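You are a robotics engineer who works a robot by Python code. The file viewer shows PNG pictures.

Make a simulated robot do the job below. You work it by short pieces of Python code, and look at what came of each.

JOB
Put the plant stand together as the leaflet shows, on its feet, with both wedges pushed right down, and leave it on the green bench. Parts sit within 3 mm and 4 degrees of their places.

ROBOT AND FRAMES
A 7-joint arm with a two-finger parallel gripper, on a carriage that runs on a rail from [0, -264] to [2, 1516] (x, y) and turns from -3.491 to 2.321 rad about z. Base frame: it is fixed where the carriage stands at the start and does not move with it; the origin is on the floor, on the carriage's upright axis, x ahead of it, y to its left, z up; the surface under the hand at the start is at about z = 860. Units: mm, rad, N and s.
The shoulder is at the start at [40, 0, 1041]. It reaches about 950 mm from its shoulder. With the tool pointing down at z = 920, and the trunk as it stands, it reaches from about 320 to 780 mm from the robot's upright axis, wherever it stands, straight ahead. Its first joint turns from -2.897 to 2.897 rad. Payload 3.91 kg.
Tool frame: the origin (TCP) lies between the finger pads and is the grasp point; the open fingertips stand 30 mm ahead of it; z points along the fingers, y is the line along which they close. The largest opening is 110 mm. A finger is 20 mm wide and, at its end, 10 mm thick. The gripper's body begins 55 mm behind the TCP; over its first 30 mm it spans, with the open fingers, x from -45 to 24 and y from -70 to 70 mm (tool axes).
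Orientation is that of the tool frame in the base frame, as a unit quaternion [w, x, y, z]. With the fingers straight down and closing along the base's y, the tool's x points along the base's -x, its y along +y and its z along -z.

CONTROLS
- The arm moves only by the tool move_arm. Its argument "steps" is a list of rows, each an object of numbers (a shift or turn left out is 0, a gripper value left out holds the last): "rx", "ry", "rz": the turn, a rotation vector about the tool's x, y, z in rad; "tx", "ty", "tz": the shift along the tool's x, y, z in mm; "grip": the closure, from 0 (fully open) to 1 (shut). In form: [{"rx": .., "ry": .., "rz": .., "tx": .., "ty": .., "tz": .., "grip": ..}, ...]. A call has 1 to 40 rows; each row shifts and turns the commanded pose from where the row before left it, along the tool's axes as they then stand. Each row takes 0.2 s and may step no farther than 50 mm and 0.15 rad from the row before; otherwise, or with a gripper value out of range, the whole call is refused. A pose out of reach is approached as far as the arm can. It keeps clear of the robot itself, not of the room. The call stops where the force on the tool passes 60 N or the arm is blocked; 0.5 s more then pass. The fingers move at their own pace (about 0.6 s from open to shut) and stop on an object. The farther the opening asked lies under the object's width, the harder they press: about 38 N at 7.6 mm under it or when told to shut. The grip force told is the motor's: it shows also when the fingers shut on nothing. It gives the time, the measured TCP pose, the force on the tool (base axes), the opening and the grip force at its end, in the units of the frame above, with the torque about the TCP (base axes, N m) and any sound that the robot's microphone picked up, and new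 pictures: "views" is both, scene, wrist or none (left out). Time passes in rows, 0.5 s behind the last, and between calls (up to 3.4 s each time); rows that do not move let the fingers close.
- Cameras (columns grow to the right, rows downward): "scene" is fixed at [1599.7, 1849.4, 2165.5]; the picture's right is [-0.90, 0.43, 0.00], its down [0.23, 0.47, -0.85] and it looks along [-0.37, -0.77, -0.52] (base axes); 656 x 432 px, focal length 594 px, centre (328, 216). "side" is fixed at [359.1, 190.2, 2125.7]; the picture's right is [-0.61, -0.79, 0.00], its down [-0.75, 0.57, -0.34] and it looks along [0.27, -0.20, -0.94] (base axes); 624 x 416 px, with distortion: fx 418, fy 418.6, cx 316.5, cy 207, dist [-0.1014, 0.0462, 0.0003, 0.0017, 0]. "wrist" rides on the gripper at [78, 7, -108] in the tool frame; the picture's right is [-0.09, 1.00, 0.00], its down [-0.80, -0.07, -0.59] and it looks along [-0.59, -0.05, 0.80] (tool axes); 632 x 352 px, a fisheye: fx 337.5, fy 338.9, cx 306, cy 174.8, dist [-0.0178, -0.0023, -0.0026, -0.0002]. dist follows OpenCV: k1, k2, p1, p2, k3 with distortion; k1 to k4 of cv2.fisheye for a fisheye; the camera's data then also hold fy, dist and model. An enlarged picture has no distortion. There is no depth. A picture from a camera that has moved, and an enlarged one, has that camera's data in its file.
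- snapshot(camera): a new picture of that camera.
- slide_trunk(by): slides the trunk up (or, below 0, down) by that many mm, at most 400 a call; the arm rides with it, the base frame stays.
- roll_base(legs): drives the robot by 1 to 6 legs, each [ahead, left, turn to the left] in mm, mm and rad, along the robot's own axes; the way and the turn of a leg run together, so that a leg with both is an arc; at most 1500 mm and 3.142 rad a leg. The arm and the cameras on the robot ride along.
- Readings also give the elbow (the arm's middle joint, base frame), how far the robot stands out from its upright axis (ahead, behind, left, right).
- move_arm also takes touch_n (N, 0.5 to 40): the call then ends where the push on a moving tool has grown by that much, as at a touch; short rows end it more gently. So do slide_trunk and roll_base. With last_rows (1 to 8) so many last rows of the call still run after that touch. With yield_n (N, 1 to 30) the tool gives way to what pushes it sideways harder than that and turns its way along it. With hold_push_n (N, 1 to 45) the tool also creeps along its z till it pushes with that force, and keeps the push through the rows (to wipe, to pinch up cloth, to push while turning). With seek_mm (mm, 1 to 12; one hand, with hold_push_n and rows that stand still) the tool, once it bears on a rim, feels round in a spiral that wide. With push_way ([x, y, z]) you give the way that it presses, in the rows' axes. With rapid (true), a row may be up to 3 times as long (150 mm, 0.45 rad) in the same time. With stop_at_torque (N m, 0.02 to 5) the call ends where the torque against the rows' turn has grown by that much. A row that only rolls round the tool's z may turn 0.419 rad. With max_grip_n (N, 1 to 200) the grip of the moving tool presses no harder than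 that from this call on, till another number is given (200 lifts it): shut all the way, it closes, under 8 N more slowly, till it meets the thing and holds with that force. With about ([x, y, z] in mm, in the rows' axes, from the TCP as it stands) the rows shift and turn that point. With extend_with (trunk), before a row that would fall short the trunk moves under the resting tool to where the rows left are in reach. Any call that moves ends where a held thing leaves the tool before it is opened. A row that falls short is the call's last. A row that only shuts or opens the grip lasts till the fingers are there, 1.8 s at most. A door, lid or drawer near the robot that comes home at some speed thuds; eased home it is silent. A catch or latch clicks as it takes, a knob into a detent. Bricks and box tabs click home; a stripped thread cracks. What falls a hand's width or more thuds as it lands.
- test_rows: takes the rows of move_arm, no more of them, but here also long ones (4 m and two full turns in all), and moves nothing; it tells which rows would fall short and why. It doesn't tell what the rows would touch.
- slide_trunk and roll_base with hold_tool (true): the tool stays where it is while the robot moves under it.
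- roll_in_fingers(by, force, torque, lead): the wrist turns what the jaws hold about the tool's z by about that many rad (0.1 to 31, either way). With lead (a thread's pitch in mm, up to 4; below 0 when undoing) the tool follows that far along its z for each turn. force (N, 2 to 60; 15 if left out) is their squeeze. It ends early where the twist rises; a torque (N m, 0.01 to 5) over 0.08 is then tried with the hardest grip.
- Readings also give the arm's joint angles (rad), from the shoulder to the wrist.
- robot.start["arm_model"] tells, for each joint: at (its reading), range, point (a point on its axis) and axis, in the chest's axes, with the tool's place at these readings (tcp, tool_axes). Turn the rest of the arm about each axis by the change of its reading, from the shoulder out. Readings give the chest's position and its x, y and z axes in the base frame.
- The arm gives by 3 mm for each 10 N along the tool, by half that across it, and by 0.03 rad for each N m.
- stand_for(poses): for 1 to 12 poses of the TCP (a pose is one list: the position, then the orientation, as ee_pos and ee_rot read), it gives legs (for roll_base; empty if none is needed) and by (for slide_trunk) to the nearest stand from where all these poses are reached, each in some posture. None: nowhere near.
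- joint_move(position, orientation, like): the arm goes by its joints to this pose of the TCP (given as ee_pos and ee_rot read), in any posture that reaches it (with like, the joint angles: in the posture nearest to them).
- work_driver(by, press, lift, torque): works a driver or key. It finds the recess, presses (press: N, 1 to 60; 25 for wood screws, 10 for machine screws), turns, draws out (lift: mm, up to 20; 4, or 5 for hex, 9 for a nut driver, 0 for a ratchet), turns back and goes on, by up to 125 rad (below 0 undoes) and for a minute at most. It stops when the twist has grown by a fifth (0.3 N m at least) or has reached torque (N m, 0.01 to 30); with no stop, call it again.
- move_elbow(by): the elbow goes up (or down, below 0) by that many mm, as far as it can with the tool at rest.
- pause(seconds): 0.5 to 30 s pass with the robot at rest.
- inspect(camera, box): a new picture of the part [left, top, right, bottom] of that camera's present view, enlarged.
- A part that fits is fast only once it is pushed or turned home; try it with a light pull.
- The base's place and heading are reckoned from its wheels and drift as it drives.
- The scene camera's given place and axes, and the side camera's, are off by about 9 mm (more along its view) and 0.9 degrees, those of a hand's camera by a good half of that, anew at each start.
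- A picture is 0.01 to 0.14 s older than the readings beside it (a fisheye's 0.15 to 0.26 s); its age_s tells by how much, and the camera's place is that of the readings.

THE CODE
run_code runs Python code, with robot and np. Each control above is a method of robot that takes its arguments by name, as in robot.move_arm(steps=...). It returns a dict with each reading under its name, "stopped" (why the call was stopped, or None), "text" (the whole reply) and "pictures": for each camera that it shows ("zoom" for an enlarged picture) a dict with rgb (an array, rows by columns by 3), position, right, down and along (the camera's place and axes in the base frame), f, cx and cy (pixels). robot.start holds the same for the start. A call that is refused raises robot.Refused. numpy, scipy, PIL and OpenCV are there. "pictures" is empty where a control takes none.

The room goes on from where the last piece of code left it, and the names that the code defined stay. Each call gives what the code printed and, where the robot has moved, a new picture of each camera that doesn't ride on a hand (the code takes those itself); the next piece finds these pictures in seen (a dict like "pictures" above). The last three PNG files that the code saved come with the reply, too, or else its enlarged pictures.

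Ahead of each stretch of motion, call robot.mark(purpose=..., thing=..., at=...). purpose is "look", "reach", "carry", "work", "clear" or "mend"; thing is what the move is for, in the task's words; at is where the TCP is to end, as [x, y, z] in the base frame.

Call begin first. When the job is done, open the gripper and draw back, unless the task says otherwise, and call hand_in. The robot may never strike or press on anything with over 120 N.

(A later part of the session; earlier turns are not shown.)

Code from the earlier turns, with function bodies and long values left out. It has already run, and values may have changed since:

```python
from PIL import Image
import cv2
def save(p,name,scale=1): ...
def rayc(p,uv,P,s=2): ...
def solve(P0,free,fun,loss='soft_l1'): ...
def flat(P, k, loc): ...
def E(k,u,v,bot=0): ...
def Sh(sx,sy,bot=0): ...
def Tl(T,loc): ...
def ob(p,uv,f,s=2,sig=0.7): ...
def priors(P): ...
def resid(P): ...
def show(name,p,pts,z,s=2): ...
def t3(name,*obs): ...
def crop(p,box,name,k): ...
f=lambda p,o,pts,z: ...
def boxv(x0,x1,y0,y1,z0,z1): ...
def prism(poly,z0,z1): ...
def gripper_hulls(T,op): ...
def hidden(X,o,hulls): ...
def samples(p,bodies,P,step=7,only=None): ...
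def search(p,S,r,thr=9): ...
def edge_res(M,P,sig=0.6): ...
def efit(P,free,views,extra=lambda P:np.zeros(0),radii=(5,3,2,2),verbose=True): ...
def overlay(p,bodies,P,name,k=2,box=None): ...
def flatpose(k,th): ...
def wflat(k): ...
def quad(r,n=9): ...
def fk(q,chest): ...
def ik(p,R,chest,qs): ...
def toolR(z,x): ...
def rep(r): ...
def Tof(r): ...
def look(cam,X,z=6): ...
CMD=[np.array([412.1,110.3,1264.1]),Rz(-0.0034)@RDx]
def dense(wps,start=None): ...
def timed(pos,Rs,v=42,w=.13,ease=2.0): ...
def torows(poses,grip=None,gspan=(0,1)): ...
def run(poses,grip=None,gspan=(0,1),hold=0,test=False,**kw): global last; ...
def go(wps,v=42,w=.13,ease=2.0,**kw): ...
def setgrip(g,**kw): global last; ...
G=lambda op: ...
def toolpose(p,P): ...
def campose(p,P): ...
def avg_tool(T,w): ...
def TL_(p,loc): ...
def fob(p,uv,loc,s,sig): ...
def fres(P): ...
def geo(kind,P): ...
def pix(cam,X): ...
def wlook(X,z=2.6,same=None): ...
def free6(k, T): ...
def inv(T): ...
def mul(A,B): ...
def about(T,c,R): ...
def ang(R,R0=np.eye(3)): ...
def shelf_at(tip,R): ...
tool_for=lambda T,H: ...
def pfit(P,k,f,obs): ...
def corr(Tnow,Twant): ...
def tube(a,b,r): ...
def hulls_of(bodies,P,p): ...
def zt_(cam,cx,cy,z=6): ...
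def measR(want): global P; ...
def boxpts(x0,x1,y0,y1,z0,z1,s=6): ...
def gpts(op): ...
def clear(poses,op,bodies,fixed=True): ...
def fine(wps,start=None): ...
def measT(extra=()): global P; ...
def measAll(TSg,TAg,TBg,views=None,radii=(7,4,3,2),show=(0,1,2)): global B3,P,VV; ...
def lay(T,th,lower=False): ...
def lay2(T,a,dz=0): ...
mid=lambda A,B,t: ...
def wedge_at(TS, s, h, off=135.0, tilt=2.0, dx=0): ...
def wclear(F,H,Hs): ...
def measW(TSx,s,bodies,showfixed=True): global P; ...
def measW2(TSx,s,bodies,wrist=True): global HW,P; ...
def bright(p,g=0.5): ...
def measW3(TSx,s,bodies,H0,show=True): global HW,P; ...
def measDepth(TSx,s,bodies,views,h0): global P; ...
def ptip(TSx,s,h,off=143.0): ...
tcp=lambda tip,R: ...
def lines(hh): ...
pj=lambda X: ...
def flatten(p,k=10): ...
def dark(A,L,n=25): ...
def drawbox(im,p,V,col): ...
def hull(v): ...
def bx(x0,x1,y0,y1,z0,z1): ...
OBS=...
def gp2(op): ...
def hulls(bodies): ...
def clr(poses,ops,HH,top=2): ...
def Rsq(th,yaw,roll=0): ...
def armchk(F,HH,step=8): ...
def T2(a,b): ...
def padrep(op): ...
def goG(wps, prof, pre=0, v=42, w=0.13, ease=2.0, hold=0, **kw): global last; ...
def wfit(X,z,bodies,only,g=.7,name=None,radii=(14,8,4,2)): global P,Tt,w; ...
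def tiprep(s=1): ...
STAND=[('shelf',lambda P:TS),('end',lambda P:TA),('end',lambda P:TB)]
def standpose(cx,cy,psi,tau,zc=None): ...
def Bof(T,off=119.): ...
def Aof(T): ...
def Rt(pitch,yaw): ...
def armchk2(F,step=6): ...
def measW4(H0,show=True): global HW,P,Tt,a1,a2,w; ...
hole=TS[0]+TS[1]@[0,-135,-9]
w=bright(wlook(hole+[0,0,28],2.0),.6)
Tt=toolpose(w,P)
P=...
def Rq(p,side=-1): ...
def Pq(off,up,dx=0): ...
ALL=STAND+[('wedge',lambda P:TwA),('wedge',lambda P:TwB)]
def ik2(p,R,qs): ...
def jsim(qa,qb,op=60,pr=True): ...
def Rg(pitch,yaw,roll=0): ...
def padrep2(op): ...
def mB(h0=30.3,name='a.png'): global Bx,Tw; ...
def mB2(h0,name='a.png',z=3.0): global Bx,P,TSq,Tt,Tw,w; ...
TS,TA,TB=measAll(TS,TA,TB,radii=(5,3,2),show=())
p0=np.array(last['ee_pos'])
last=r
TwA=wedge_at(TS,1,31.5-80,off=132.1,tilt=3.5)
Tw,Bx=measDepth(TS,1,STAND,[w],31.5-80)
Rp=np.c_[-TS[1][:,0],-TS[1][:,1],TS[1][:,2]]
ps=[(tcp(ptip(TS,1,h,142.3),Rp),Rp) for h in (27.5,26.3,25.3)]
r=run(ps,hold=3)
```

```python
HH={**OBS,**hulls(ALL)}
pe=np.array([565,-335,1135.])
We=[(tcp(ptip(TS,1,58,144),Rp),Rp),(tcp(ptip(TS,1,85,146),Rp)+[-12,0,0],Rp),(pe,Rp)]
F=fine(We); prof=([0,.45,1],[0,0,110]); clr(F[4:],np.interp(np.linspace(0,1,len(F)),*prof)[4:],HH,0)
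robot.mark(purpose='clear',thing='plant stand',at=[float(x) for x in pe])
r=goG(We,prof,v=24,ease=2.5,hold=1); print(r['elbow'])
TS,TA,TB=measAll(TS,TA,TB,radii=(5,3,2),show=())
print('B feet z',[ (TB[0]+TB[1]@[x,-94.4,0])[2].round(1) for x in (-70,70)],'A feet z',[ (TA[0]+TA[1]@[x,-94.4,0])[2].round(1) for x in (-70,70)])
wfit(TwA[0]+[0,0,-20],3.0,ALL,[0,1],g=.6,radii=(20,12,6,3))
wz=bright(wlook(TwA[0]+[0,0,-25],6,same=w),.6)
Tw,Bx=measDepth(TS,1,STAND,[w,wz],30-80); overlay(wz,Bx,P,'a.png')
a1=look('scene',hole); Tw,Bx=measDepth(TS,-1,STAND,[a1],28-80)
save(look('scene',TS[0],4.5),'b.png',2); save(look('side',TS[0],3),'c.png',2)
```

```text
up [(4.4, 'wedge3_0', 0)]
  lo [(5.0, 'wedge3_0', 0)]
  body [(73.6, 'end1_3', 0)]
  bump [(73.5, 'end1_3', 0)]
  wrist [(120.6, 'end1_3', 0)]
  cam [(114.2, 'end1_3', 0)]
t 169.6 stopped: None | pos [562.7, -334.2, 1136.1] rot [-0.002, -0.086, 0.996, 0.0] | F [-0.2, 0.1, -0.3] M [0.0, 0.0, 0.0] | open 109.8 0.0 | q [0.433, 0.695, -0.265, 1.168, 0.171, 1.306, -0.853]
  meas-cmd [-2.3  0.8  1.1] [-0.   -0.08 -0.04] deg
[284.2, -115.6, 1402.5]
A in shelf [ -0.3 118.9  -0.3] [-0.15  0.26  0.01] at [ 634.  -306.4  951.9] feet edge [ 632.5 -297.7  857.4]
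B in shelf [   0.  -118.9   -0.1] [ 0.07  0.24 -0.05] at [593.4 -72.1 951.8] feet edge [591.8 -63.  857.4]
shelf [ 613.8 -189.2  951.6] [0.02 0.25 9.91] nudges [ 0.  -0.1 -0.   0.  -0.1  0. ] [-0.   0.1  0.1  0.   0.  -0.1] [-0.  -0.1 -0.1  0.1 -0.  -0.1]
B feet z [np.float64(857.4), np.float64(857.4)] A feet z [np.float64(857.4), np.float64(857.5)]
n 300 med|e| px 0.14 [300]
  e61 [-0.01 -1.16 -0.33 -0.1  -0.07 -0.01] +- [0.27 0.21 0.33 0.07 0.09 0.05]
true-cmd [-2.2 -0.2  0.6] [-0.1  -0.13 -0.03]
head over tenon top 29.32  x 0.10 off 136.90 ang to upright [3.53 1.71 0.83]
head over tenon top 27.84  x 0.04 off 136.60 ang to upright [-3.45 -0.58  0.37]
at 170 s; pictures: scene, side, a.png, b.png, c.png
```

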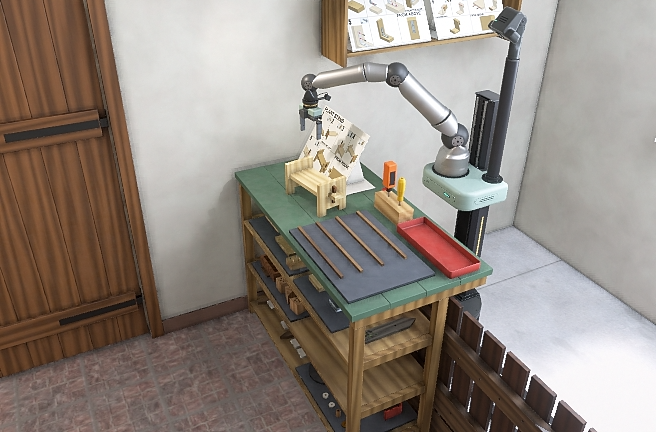

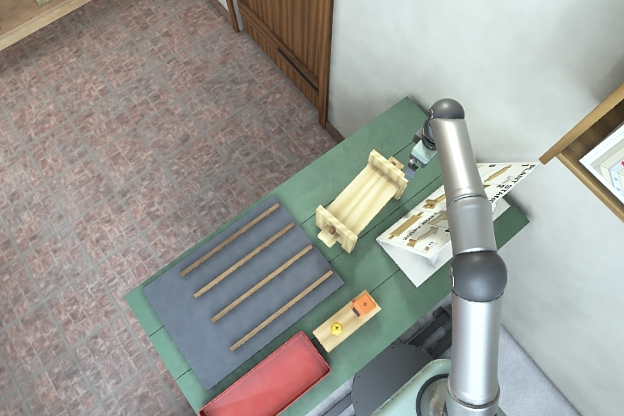

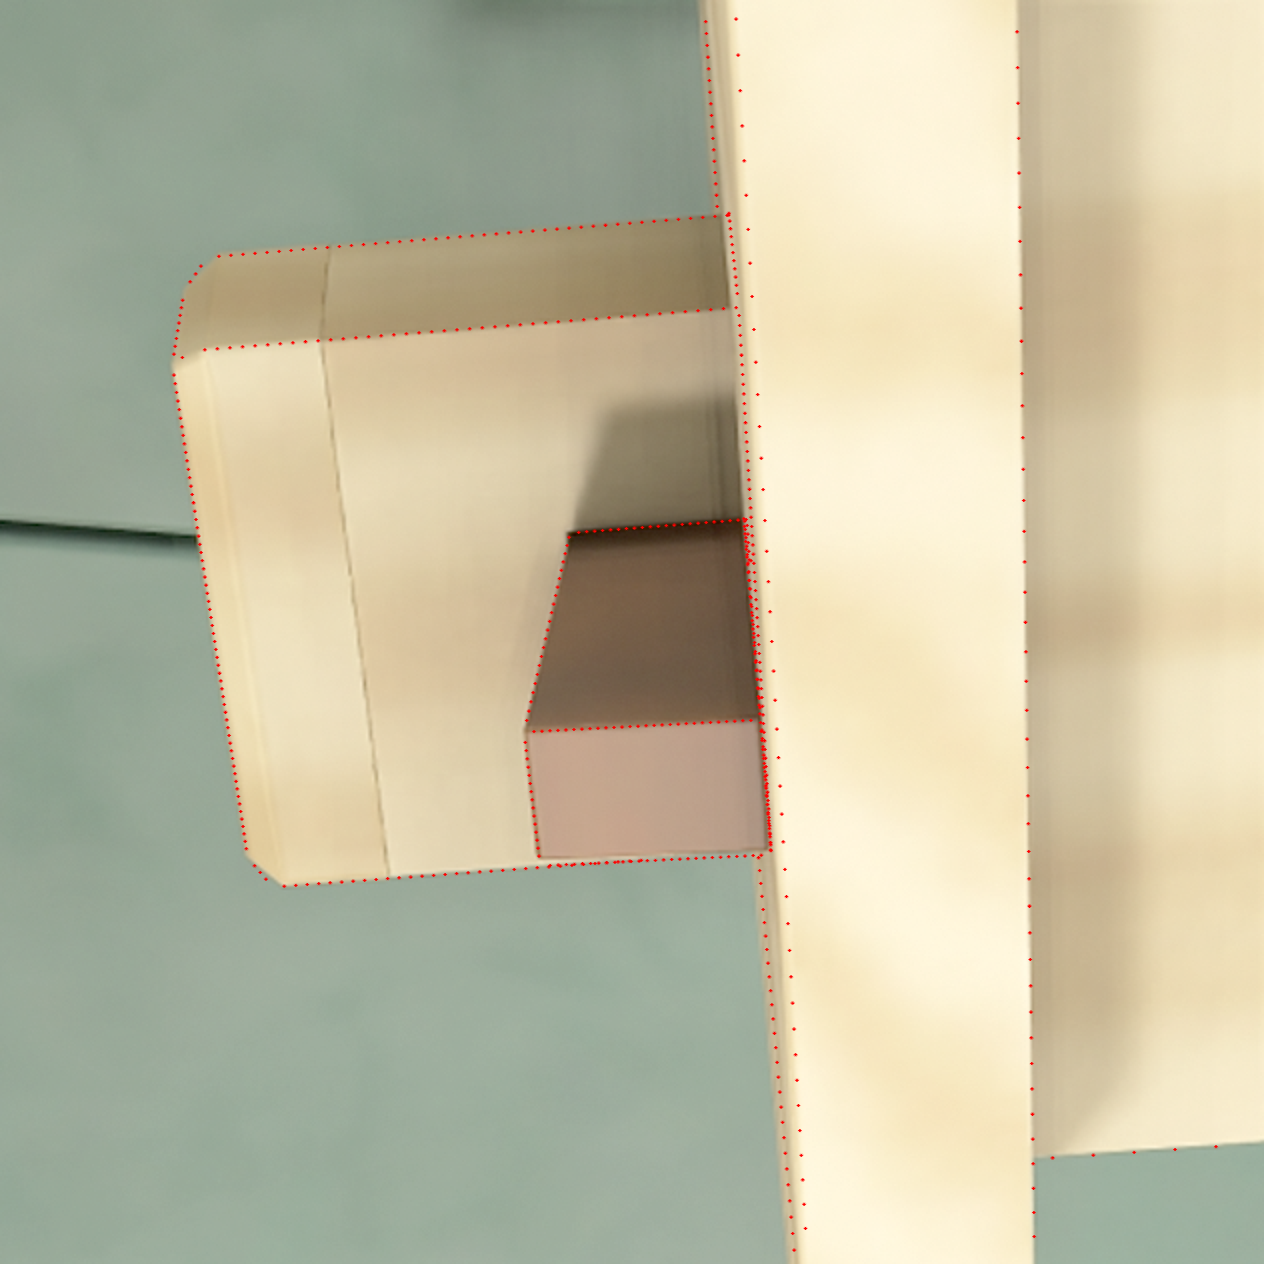

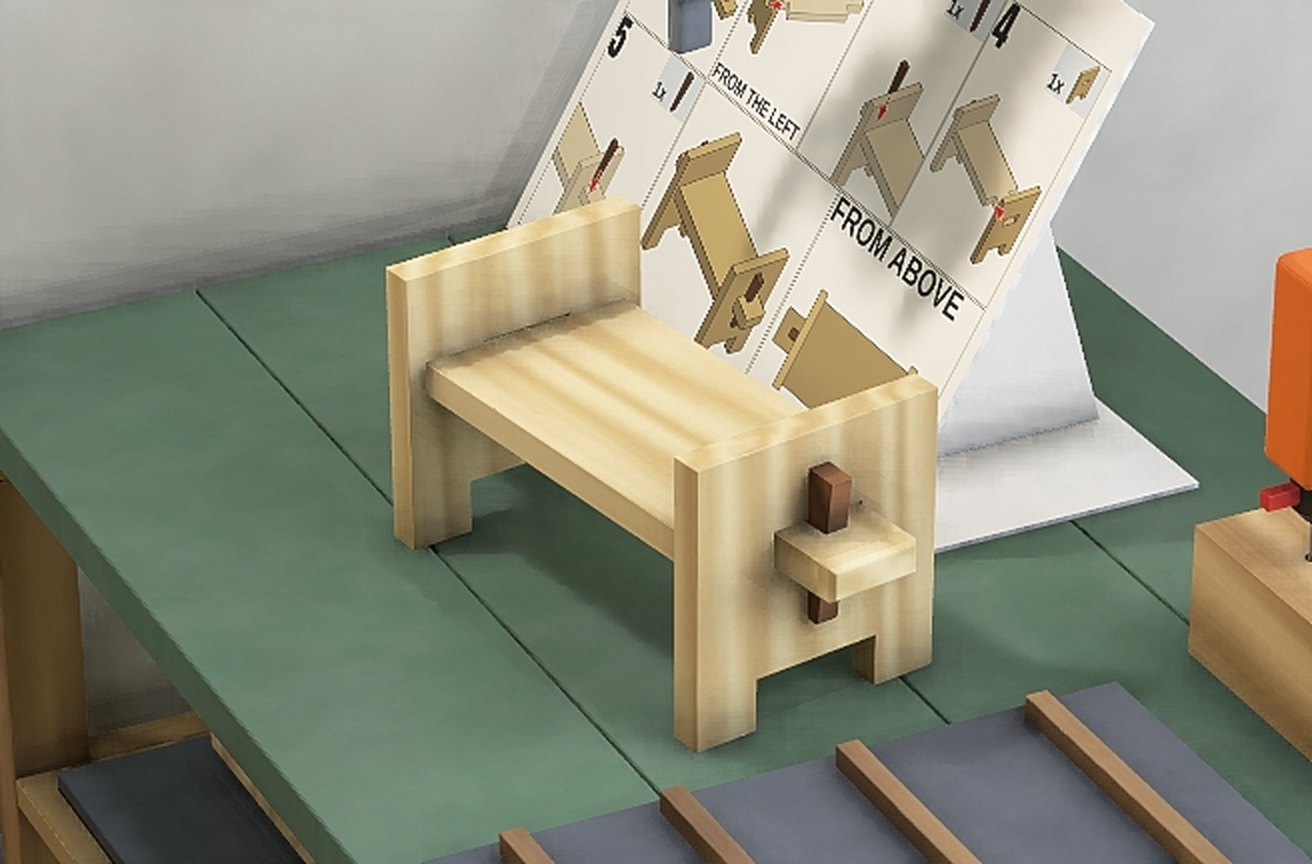

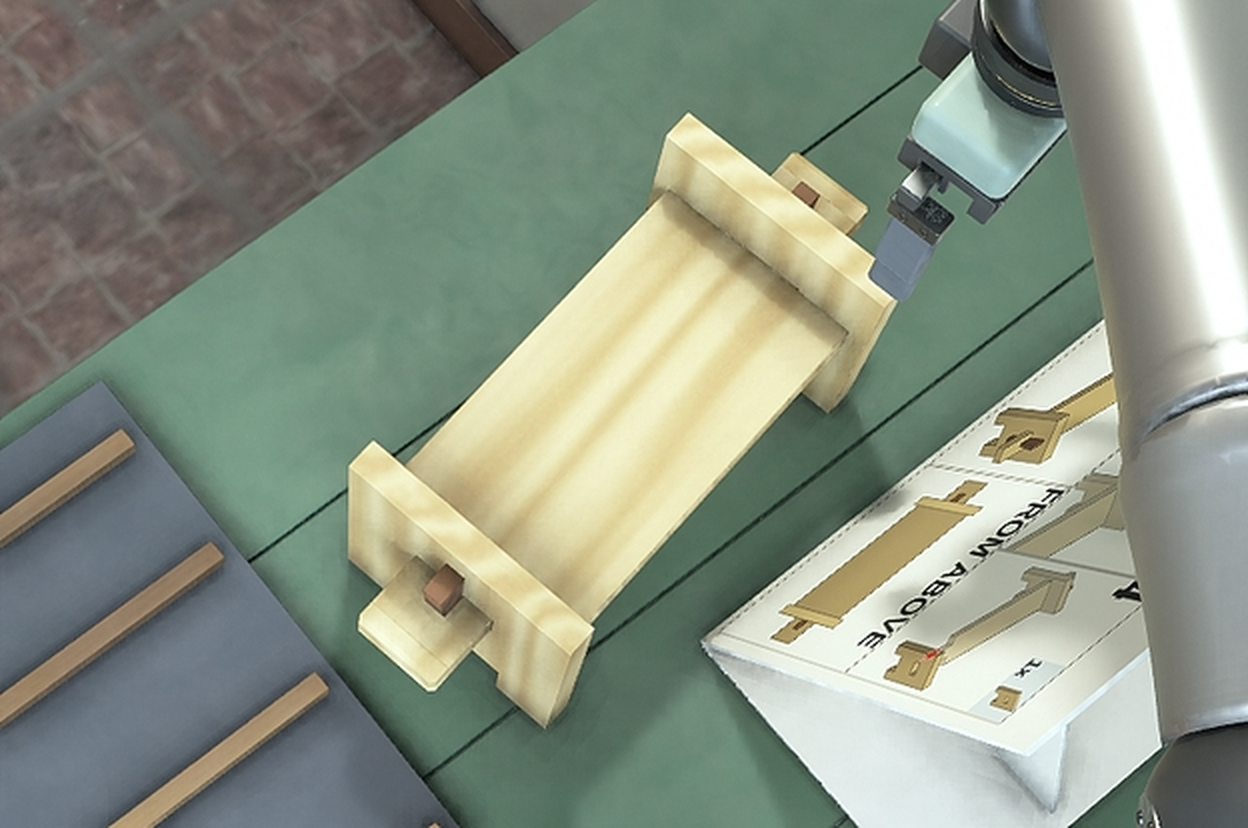

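```python
for cam,box,n in (('scene',(225,95,505,325),'a.png'),('side',(120,90,545,416),'b.png')):
    if cam not in robot.start['pictures']: print('no start picture',cam); continue
    A_=robot.start['pictures'][cam]['rgb']; B_=robot.snapshot(camera=cam)['pictures'][cam]['rgb']
    D_=np.clip(np.abs(A_.astype(int)-B_.astype(int))*3,0,255).astype(np.uint8)
    im=np.concatenate([x[box[1]:box[3],box[0]:box[2]] for x in (A_,B_,D_)],1)
    k=2 if cam=='scene' else 1.4
    Image.fromarray(im).resize((int(im.shape[1]*k),int(im.shape[0]*k)),Image.BICUBIC).save(n)
```

```text
at 170 s; pictures: a.png, b.png
```

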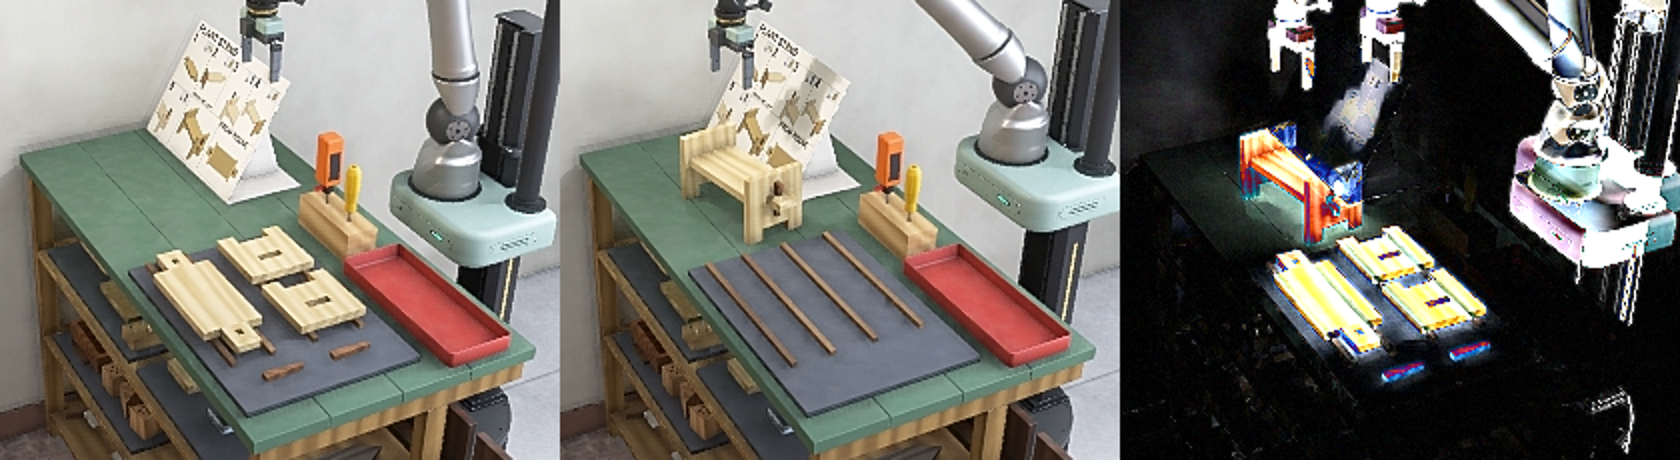

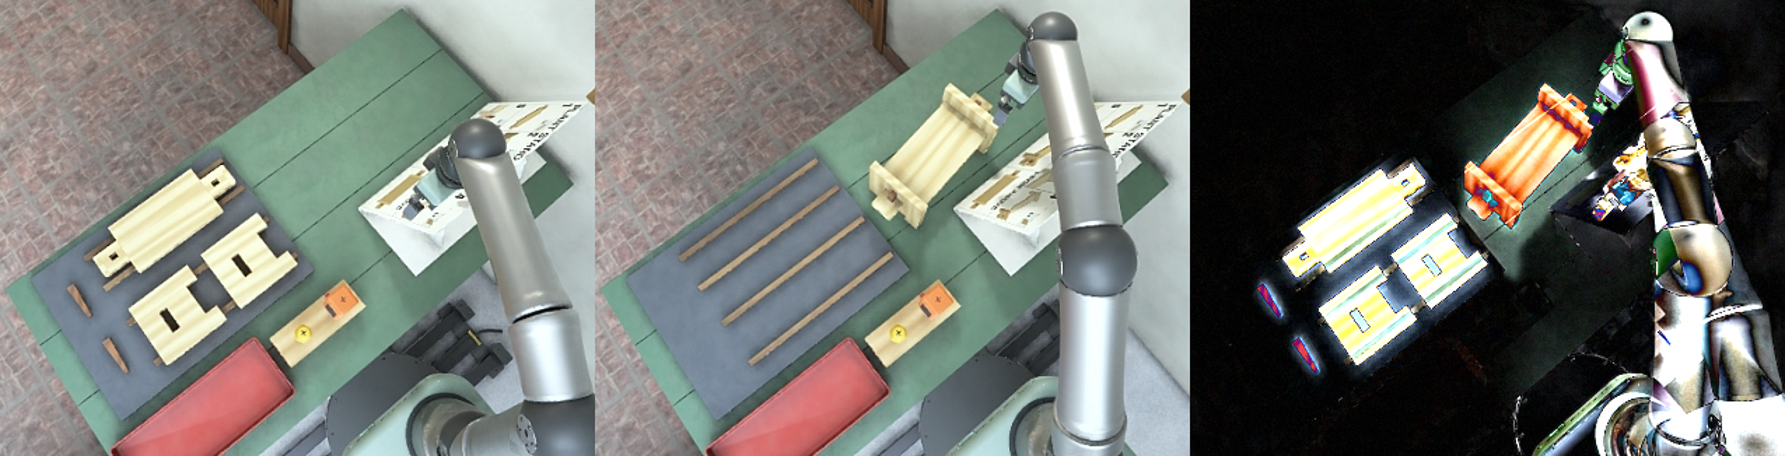

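```python
for cam,boxes,mmpx in (('scene',{'leaflet lower right':(352,176,380,196),'leaflet left':(296,135,318,156),'driver':(380,158,400,190),'tray':(440,255,485,282)},4.2),('side',{'leaflet corner':(370,228,400,262),'leaflet base':(405,265,432,292),'driver':(345,286,385,320)},3.2)):
    A_=robot.start['pictures'][cam]['rgb'].mean(2).astype(np.float32); B_=np.mean([robot.snapshot(camera=cam)['pictures'][cam]['rgb'].mean(2) for _ in range(2)],0).astype(np.float32)
    for n,b in boxes.items():
        M=np.eye(2,3,dtype=np.float32)
        try:
            cc,M=cv2.findTransformECC(A_[b[1]:b[3],b[0]:b[2]].copy(),B_[b[1]:b[3],b[0]:b[2]].copy(),M,cv2.MOTION_TRANSLATION,(3,100,1e-5),None,3)
            print(cam,n,'shift mm',(M[:,2]*mmpx).round(2),'corr',round(cc,3))
        except Exception as e: print(cam,n,'no fit')
```

```text
scene leaflet lower right shift mm [-0.06 -0.25] corr 0.997
scene leaflet left shift mm [-2.16  1.57] corr 0.813
scene driver shift mm [-0.02 -0.  ] corr 0.999
scene tray shift mm [0.59 0.02] corr 0.989
side leaflet corner shift mm [0.36 0.51] corr 0.978
side leaflet base shift mm [-0.02  0.04] corr 1.0
side driver shift mm [-0.1  -0.08] corr 0.995
at 170 s; pictures: none, as the robot has not moved
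```

Request:
hand_in()

```text
Handed in.
```

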